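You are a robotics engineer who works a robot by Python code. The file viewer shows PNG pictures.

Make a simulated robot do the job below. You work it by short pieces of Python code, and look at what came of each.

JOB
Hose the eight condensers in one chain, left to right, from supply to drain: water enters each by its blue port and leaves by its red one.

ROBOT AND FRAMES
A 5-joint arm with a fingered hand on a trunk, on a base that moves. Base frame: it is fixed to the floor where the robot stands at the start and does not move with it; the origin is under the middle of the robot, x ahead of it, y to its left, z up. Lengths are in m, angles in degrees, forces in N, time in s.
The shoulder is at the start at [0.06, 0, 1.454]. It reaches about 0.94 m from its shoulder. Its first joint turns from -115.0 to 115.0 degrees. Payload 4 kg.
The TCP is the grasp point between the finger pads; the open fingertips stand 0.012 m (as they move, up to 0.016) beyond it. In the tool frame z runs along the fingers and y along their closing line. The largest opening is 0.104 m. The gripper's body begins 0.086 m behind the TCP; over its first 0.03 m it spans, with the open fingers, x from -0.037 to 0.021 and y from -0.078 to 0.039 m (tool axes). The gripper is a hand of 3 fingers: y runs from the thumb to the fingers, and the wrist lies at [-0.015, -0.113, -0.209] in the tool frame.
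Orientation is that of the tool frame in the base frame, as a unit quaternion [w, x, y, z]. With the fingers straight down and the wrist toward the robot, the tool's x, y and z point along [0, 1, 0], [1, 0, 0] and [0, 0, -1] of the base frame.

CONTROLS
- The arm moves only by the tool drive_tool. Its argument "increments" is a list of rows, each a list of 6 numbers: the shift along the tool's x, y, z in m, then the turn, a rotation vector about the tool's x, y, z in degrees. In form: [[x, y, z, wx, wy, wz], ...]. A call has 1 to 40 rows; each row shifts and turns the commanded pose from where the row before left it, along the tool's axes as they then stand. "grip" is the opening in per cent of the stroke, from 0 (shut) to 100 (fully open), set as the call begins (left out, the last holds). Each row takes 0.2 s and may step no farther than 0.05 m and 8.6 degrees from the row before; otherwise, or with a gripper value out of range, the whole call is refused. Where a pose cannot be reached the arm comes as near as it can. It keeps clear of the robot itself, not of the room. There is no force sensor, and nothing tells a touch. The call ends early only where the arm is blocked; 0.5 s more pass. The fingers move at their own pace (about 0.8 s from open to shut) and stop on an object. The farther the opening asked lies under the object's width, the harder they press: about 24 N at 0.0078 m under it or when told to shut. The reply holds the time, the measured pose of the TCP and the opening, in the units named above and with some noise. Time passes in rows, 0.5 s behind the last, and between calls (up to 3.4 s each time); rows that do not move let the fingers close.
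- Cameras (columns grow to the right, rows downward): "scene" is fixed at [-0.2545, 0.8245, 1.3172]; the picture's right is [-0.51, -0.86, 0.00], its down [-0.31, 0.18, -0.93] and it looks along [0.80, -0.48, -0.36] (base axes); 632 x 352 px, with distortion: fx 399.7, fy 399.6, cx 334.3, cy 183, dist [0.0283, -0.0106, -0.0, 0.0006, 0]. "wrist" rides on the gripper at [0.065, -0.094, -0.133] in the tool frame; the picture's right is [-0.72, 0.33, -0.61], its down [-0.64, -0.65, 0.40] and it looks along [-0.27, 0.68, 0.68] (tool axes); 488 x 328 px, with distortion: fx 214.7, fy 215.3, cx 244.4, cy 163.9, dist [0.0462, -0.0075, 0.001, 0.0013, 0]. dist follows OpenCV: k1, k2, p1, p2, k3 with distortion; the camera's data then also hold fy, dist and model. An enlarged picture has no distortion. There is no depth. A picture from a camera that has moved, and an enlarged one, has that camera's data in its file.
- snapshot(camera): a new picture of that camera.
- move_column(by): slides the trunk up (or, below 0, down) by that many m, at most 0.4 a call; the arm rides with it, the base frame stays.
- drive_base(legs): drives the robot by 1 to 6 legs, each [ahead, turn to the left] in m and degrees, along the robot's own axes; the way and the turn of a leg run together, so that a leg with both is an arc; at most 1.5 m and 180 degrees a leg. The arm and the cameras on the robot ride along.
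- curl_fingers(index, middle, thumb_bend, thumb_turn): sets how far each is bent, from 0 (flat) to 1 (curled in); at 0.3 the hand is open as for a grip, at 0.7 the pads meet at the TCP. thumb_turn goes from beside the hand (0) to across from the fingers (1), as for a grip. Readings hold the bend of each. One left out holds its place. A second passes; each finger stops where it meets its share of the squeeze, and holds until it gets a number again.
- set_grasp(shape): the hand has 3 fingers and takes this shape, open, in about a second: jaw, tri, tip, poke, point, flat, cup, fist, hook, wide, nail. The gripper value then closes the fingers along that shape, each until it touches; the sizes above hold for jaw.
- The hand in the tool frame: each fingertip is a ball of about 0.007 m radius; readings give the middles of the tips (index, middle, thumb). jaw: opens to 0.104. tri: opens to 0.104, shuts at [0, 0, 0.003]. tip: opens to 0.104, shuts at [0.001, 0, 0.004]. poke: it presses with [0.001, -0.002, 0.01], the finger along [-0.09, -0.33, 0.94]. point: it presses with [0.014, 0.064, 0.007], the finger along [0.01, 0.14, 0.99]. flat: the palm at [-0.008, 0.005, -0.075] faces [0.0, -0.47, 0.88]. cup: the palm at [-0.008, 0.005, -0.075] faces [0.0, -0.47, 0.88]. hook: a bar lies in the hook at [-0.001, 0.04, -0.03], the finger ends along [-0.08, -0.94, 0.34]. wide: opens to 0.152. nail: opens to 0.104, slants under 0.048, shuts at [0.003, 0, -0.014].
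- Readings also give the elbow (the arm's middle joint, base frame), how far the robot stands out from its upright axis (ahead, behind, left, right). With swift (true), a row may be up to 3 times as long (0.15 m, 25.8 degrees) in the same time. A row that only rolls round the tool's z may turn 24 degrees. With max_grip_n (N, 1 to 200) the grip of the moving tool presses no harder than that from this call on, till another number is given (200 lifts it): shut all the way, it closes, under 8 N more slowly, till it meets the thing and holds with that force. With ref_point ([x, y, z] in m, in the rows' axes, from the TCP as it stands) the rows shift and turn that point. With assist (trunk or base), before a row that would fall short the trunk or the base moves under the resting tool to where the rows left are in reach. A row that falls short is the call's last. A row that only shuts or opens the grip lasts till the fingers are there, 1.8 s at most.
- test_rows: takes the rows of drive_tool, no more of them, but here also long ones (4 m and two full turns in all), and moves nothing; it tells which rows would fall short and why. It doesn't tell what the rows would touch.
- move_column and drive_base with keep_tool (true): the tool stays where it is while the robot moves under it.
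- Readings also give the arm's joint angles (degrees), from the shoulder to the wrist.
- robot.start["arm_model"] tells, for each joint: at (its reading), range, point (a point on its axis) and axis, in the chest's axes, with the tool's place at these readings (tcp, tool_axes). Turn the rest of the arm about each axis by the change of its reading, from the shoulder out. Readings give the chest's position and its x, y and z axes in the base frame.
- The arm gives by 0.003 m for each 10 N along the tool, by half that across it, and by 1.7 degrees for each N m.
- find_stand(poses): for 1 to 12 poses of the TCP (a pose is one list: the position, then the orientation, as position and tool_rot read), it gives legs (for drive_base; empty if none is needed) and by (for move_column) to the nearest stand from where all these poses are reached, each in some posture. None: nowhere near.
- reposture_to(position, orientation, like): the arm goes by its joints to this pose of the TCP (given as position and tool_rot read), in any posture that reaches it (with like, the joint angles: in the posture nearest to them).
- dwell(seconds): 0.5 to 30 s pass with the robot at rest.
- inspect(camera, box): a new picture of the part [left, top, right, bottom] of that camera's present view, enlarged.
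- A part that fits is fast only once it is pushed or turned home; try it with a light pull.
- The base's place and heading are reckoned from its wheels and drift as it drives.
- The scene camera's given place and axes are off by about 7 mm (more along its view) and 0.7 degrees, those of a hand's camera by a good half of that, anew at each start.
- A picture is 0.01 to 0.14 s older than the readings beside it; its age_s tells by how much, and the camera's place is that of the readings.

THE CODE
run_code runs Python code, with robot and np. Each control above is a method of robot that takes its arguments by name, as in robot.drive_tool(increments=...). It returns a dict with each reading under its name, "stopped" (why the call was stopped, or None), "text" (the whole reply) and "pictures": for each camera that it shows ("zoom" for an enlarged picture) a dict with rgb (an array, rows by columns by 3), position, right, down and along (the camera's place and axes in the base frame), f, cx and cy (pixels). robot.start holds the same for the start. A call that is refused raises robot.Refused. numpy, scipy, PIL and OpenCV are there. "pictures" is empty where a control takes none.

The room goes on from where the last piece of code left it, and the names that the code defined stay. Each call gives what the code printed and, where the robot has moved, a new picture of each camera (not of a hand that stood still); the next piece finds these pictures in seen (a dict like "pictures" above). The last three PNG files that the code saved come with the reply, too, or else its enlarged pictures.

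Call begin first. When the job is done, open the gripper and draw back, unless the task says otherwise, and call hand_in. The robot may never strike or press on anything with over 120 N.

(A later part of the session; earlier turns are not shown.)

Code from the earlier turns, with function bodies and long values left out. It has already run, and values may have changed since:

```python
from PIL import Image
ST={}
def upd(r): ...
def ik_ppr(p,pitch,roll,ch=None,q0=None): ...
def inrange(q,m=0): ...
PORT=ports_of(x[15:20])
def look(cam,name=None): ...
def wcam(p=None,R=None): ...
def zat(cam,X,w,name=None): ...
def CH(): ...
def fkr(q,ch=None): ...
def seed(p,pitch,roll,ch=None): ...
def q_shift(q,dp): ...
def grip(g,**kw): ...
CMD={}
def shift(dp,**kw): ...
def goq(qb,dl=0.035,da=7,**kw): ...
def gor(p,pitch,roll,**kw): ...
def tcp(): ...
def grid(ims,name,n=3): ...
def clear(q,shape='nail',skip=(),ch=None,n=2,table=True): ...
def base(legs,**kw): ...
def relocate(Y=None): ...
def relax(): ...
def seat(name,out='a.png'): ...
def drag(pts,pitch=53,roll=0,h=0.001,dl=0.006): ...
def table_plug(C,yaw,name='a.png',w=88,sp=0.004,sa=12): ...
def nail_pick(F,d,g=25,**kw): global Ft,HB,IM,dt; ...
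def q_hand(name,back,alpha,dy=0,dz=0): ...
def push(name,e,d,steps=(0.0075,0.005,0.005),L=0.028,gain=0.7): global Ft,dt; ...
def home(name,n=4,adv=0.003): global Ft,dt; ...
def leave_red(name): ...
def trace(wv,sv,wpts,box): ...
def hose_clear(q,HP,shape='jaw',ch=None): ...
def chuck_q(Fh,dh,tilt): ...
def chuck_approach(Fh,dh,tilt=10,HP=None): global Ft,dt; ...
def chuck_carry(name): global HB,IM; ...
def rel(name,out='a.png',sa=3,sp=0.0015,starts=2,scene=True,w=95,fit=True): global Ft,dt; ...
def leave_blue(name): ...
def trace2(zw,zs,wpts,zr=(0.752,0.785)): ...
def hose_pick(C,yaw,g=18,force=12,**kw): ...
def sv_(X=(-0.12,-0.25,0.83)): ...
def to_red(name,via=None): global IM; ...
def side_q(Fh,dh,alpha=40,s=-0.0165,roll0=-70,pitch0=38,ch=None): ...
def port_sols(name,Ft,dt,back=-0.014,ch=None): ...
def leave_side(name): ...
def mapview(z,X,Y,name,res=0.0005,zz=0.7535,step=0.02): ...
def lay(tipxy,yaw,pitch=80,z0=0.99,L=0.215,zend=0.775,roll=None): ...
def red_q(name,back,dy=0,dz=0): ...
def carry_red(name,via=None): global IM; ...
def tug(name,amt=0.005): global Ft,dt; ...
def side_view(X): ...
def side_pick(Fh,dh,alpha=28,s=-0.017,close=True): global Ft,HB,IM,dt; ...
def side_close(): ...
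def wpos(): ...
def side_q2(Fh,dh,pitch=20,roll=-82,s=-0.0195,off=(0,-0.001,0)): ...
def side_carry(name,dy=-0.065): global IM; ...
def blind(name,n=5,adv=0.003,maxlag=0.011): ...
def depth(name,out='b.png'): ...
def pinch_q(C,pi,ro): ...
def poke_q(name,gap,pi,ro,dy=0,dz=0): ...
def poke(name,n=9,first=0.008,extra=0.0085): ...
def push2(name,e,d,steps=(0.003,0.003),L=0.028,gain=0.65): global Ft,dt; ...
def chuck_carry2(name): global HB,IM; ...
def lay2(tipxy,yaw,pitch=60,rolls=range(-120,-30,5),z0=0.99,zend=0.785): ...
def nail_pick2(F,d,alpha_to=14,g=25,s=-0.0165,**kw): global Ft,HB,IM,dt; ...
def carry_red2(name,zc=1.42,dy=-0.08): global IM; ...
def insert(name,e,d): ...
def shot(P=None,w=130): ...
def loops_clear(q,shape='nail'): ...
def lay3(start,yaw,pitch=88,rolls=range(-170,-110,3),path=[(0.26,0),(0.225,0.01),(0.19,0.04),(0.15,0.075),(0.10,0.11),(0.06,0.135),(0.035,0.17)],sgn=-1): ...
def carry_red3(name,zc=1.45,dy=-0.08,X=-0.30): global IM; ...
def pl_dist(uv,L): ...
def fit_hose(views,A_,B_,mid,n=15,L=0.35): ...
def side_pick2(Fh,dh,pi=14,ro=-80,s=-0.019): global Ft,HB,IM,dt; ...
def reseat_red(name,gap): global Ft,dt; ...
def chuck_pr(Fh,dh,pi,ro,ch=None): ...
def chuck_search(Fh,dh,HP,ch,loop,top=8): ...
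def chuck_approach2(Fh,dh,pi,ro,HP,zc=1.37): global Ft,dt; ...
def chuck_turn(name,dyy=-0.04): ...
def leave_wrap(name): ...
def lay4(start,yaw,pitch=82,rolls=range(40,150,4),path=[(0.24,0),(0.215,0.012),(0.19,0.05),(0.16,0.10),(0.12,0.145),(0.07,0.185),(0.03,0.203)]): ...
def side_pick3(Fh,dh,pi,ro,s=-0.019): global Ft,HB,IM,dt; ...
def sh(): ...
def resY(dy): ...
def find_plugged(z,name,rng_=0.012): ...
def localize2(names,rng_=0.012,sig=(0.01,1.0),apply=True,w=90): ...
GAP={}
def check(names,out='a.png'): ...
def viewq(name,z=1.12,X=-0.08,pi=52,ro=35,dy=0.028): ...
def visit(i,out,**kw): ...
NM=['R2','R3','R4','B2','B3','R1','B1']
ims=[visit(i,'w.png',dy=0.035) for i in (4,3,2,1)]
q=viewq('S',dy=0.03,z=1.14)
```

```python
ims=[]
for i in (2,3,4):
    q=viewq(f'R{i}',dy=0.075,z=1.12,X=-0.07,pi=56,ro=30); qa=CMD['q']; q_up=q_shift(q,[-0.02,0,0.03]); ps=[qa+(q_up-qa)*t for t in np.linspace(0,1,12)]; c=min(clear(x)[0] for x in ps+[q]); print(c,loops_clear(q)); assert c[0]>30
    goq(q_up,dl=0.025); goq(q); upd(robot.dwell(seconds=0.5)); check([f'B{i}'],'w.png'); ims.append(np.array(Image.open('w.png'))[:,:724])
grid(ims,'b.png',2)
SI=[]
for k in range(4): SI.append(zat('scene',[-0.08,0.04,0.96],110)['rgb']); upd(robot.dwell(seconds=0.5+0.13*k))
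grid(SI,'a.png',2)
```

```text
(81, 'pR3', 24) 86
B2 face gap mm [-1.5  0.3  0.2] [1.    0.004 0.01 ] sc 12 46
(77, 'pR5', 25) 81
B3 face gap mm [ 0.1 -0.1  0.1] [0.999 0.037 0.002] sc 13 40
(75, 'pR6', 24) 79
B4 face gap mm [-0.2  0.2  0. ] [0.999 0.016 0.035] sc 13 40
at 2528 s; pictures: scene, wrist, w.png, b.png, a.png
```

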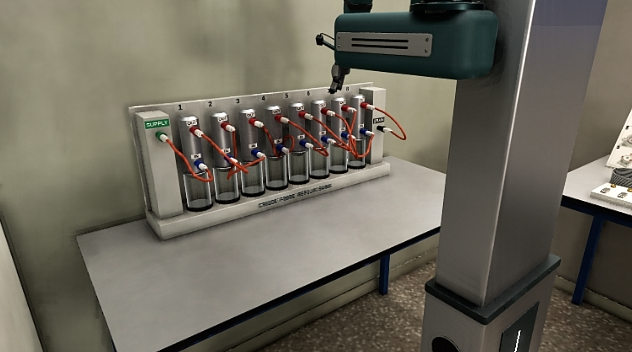

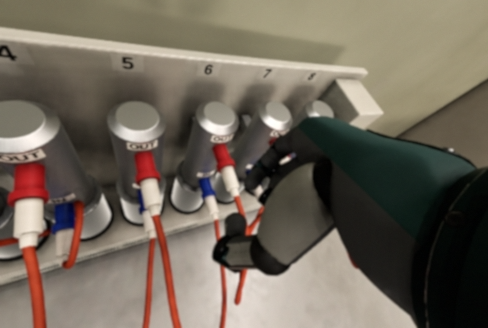

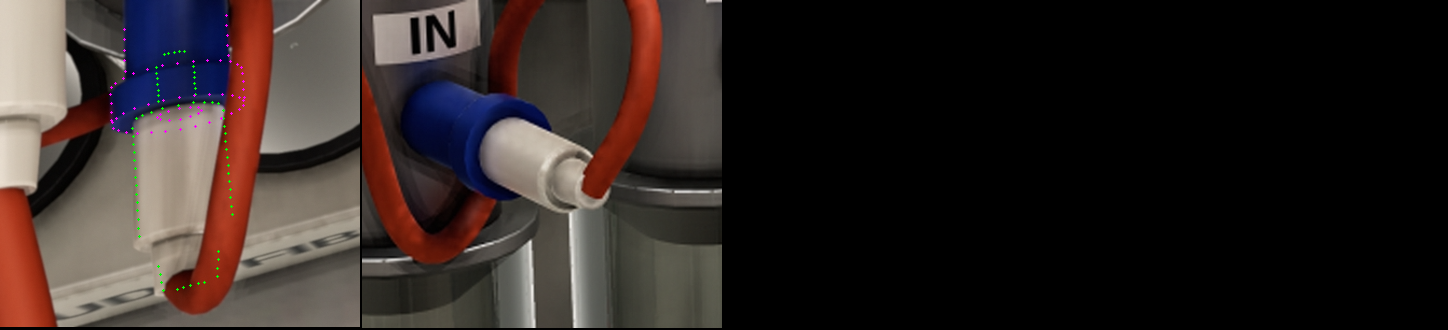

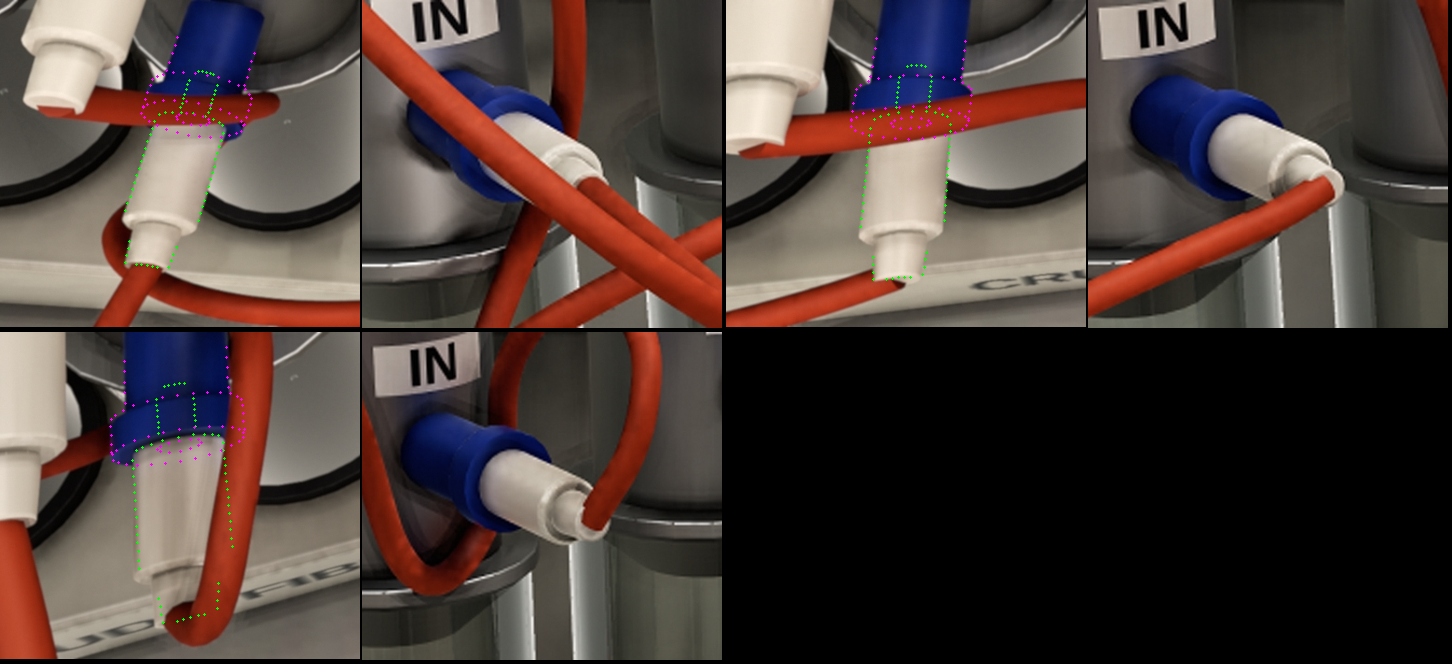

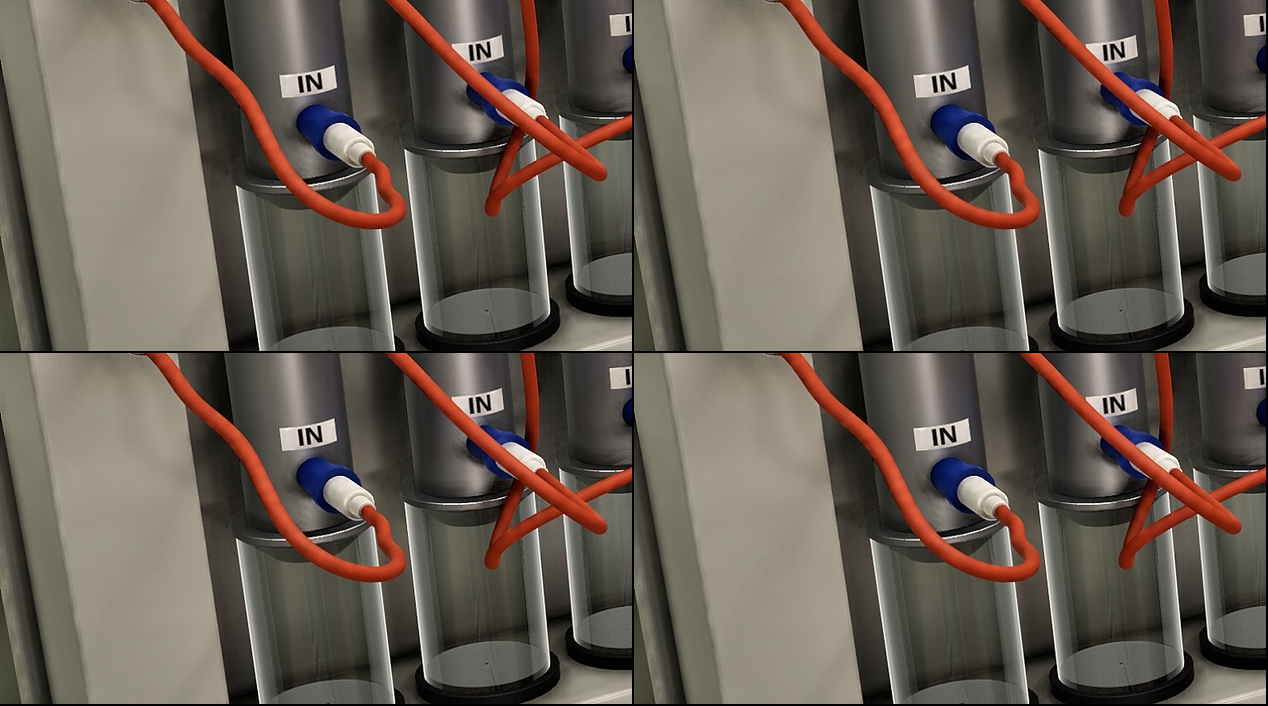

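```python
ims=[]
for dy,X in ((-0.04,-0.06),(-0.055,-0.09)):
    q=viewq('R2',dy=dy,z=1.12,X=X,pi=58,ro=25); qa=CMD['q']; q_up=q_shift(q,[-0.02,0,0.03]); ps=[qa+(q_up-qa)*t for t in np.linspace(0,1,12)]; c=min(clear(x)[0] for x in ps+[q]); print(c,loops_clear(q)); assert c[0]>30
    goq(q_up,dl=0.025); goq(q); upd(robot.dwell(seconds=0.5)); check(['B2','B3'],'w.png'); ims.append(np.array(Image.open('w.png')))
Image.fromarray(np.vstack(ims)).save('a.png'); print(GAP)
```

```text
(68, 'pR2', 24) 116
B2 face gap mm [-0.4  0.1 -0. ] [ 1.    -0.007 -0.011] sc 15 50
B3 not in view 255 234
(68, 'pR2', 24) 105
B2 not in view 220 200
B3 not in view 267 223
{'D': [np.float64(-0.0)], 'R8': [np.float64(0.2)], 'B8': [np.float64(0.4)], 'R7': [np.float64(-0.0)], 'B7': [np.float64(-0.0)], 'R6': [np.float64(0.0)], 'B6': [np.float64(0.1)], 'R5': [np.float64(0.0)], 'B5': [np.float64(0.2)], 'R4': [np.float64(-0.0)], 'B4': [np.float64(-0.4), np.float64(-0.2)], 'R3': [np.float64(-0.0)], 'B3': [np.float64(-0.5), np.float64(0.1)], 'R2': [np.float64(-0.0)], 'B2': [np.float64(-0.4), np.float64(-1.5), np.float64(-0.4)], 'R1': [np.float64(-0.1)], 'B1': [np.float64(0.4)], 'S': [np.float64(0.1)]}
at 2535 s; pictures: scene, wrist, w.png, a.png
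```

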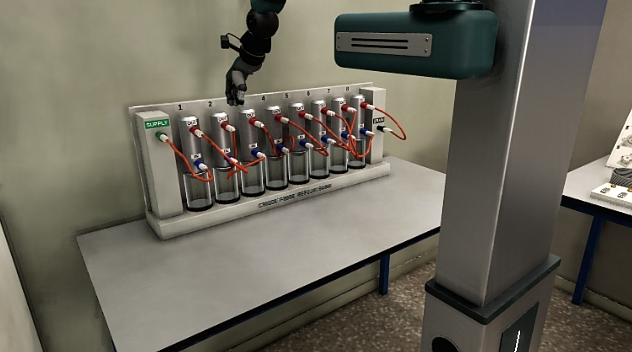

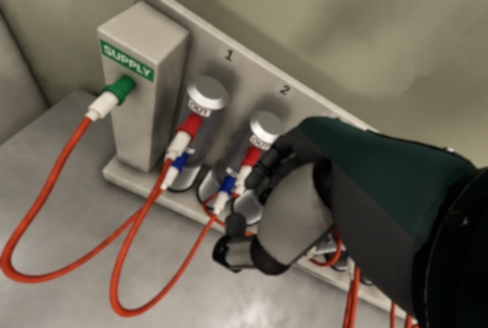

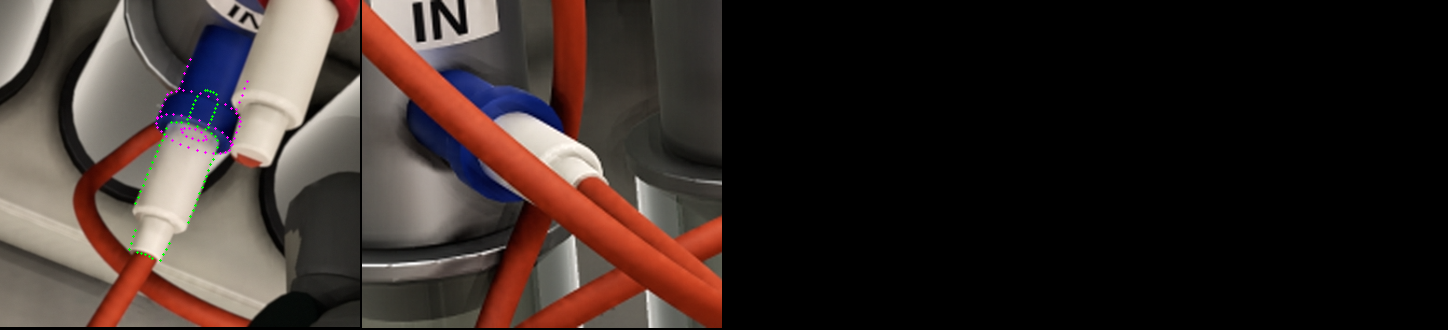

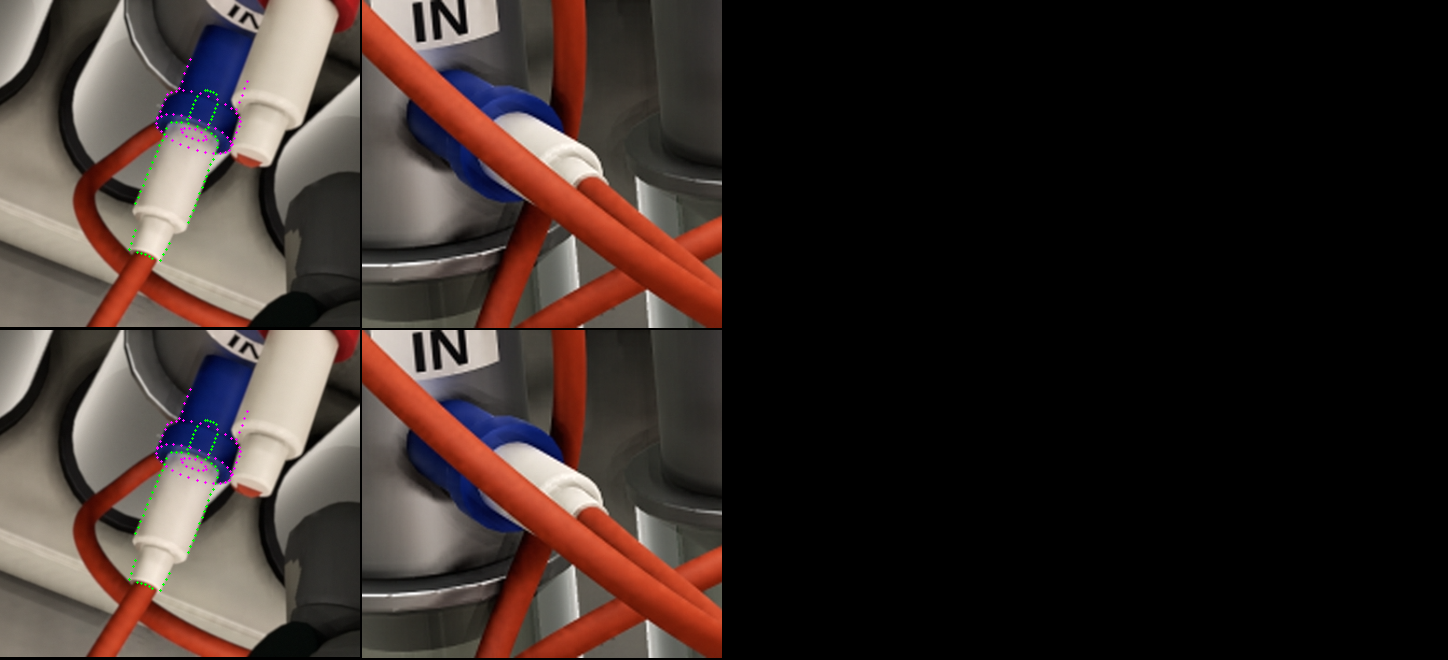

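```python
shift([-0.04,0,0.08],dl=0.02); q=seed([-0.19,-0.33,1.22],40,20); print(q.round(),inrange(q,1)); goq(q)
upd(robot.set_grasp(shape='jaw')); grip(100)
base([[-0.2,0]]); upd(robot.dwell(seconds=3))
q=seed([-0.36,-0.42,1.12],25,10); print(q.round(),inrange(q,1),clear(q,'jaw'),loops_clear(q,'jaw')); goq(q); upd(robot.dwell(seconds=2))
a=zat('scene',[-0.06,-0.12,0.98],190)['rgb']; b=zat('scene',[-0.06,-0.56,0.98],150)['rgb']; Image.fromarray(np.vstack([a,b])).resize((1106,1228),Image.BICUBIC).save('a.png')
Image.fromarray(look('wrist')['rgb']).resize((1220,820),Image.BICUBIC).save('b.png'); print(tcp()[0],ST['gap'])
```

```text
[ 17.  27. 143. -40.  20.] True
base [-0.8924 -0.2524  2.4429]
[ 24.  57. 129. -71.  10.] True [(307, 'pR6', 23), (309, 'pR5', 23)] 207
[-0.3584 -0.4205  1.1189] 0.1017
at 2548 s; pictures: scene, wrist, a.png, b.png
```

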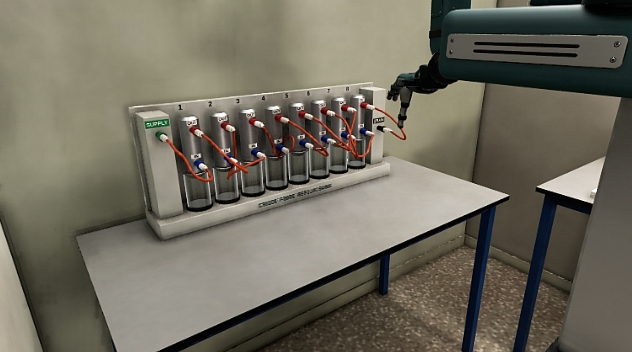

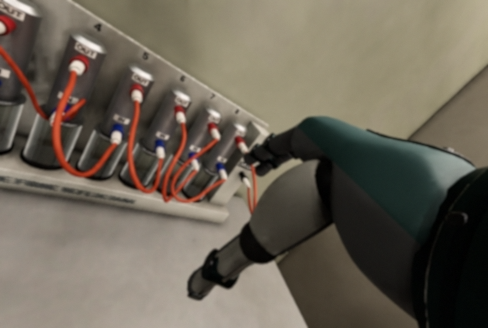

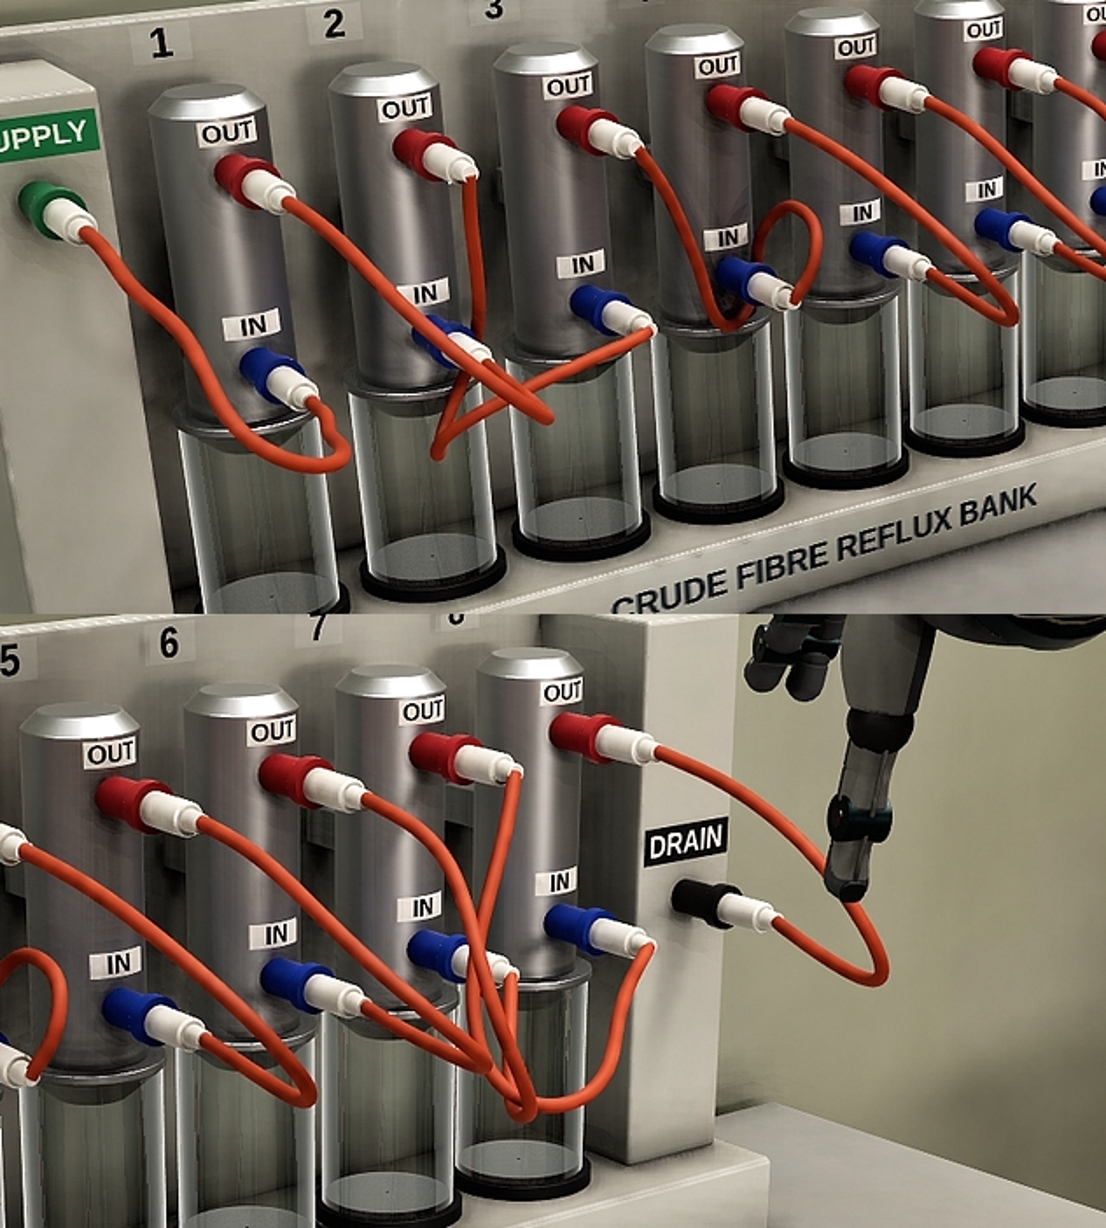

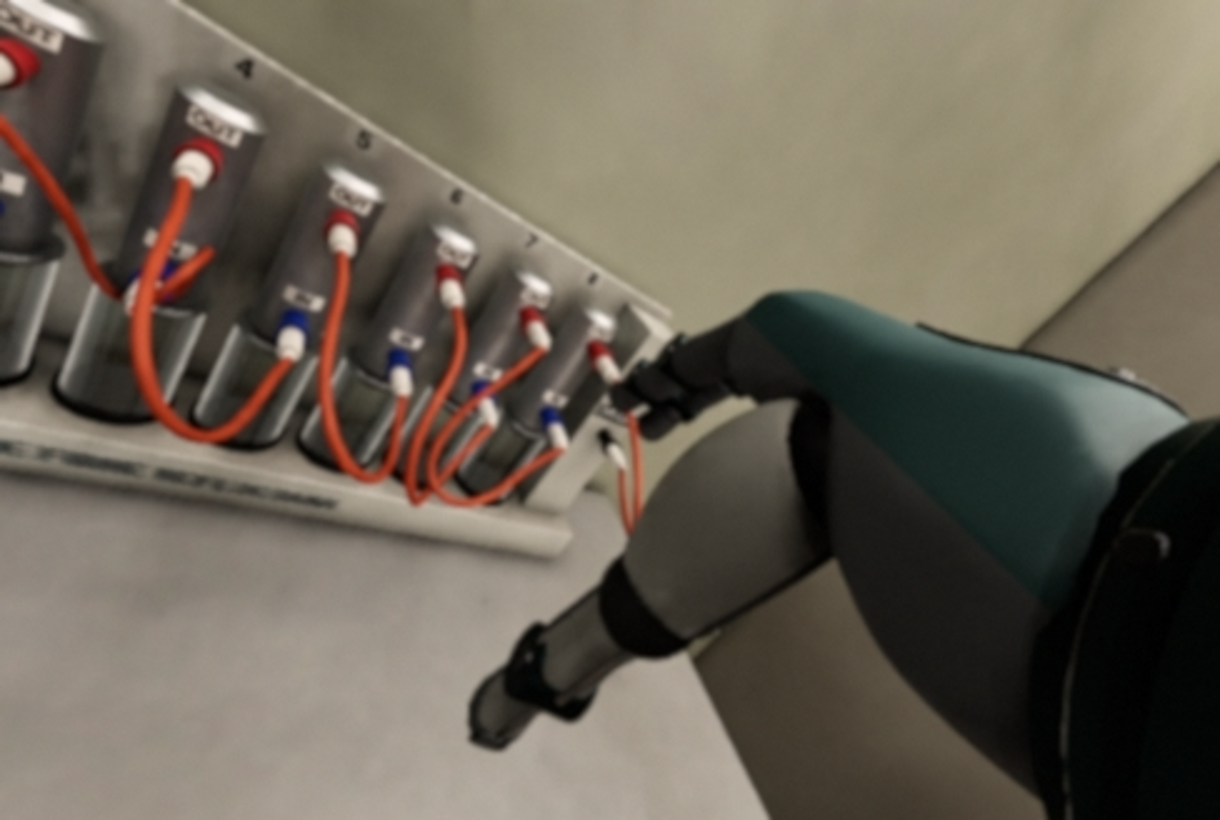

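```python
goq(seed([-0.43,-0.38,1.2],45,10)); upd(robot.dwell(seconds=10)); print(tcp()[0],ST['gap'],loops_clear(CMD['q'],'jaw'))
zat('scene',[-0.06,-0.28,0.97],310,'a.png');
```

```text
[-0.4319 -0.3797  1.203 ] 0.1017 303
at 2560 s; pictures: scene, wrist, a.png
```

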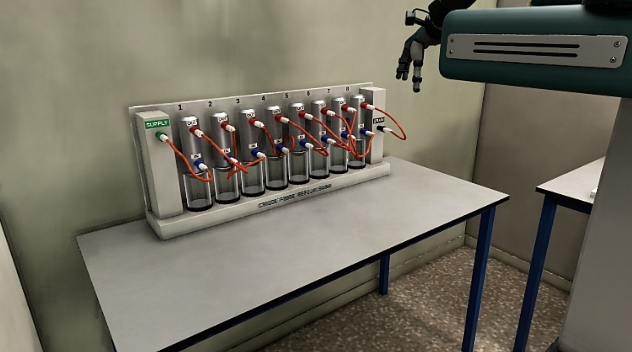

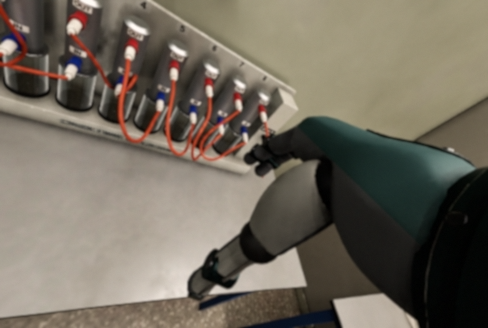

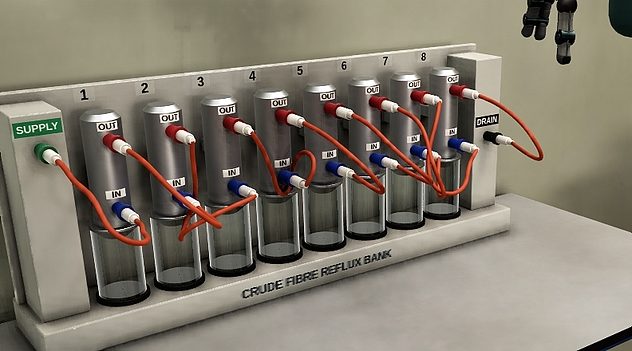

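Request:
hand_in()

```text
Handed in.
```

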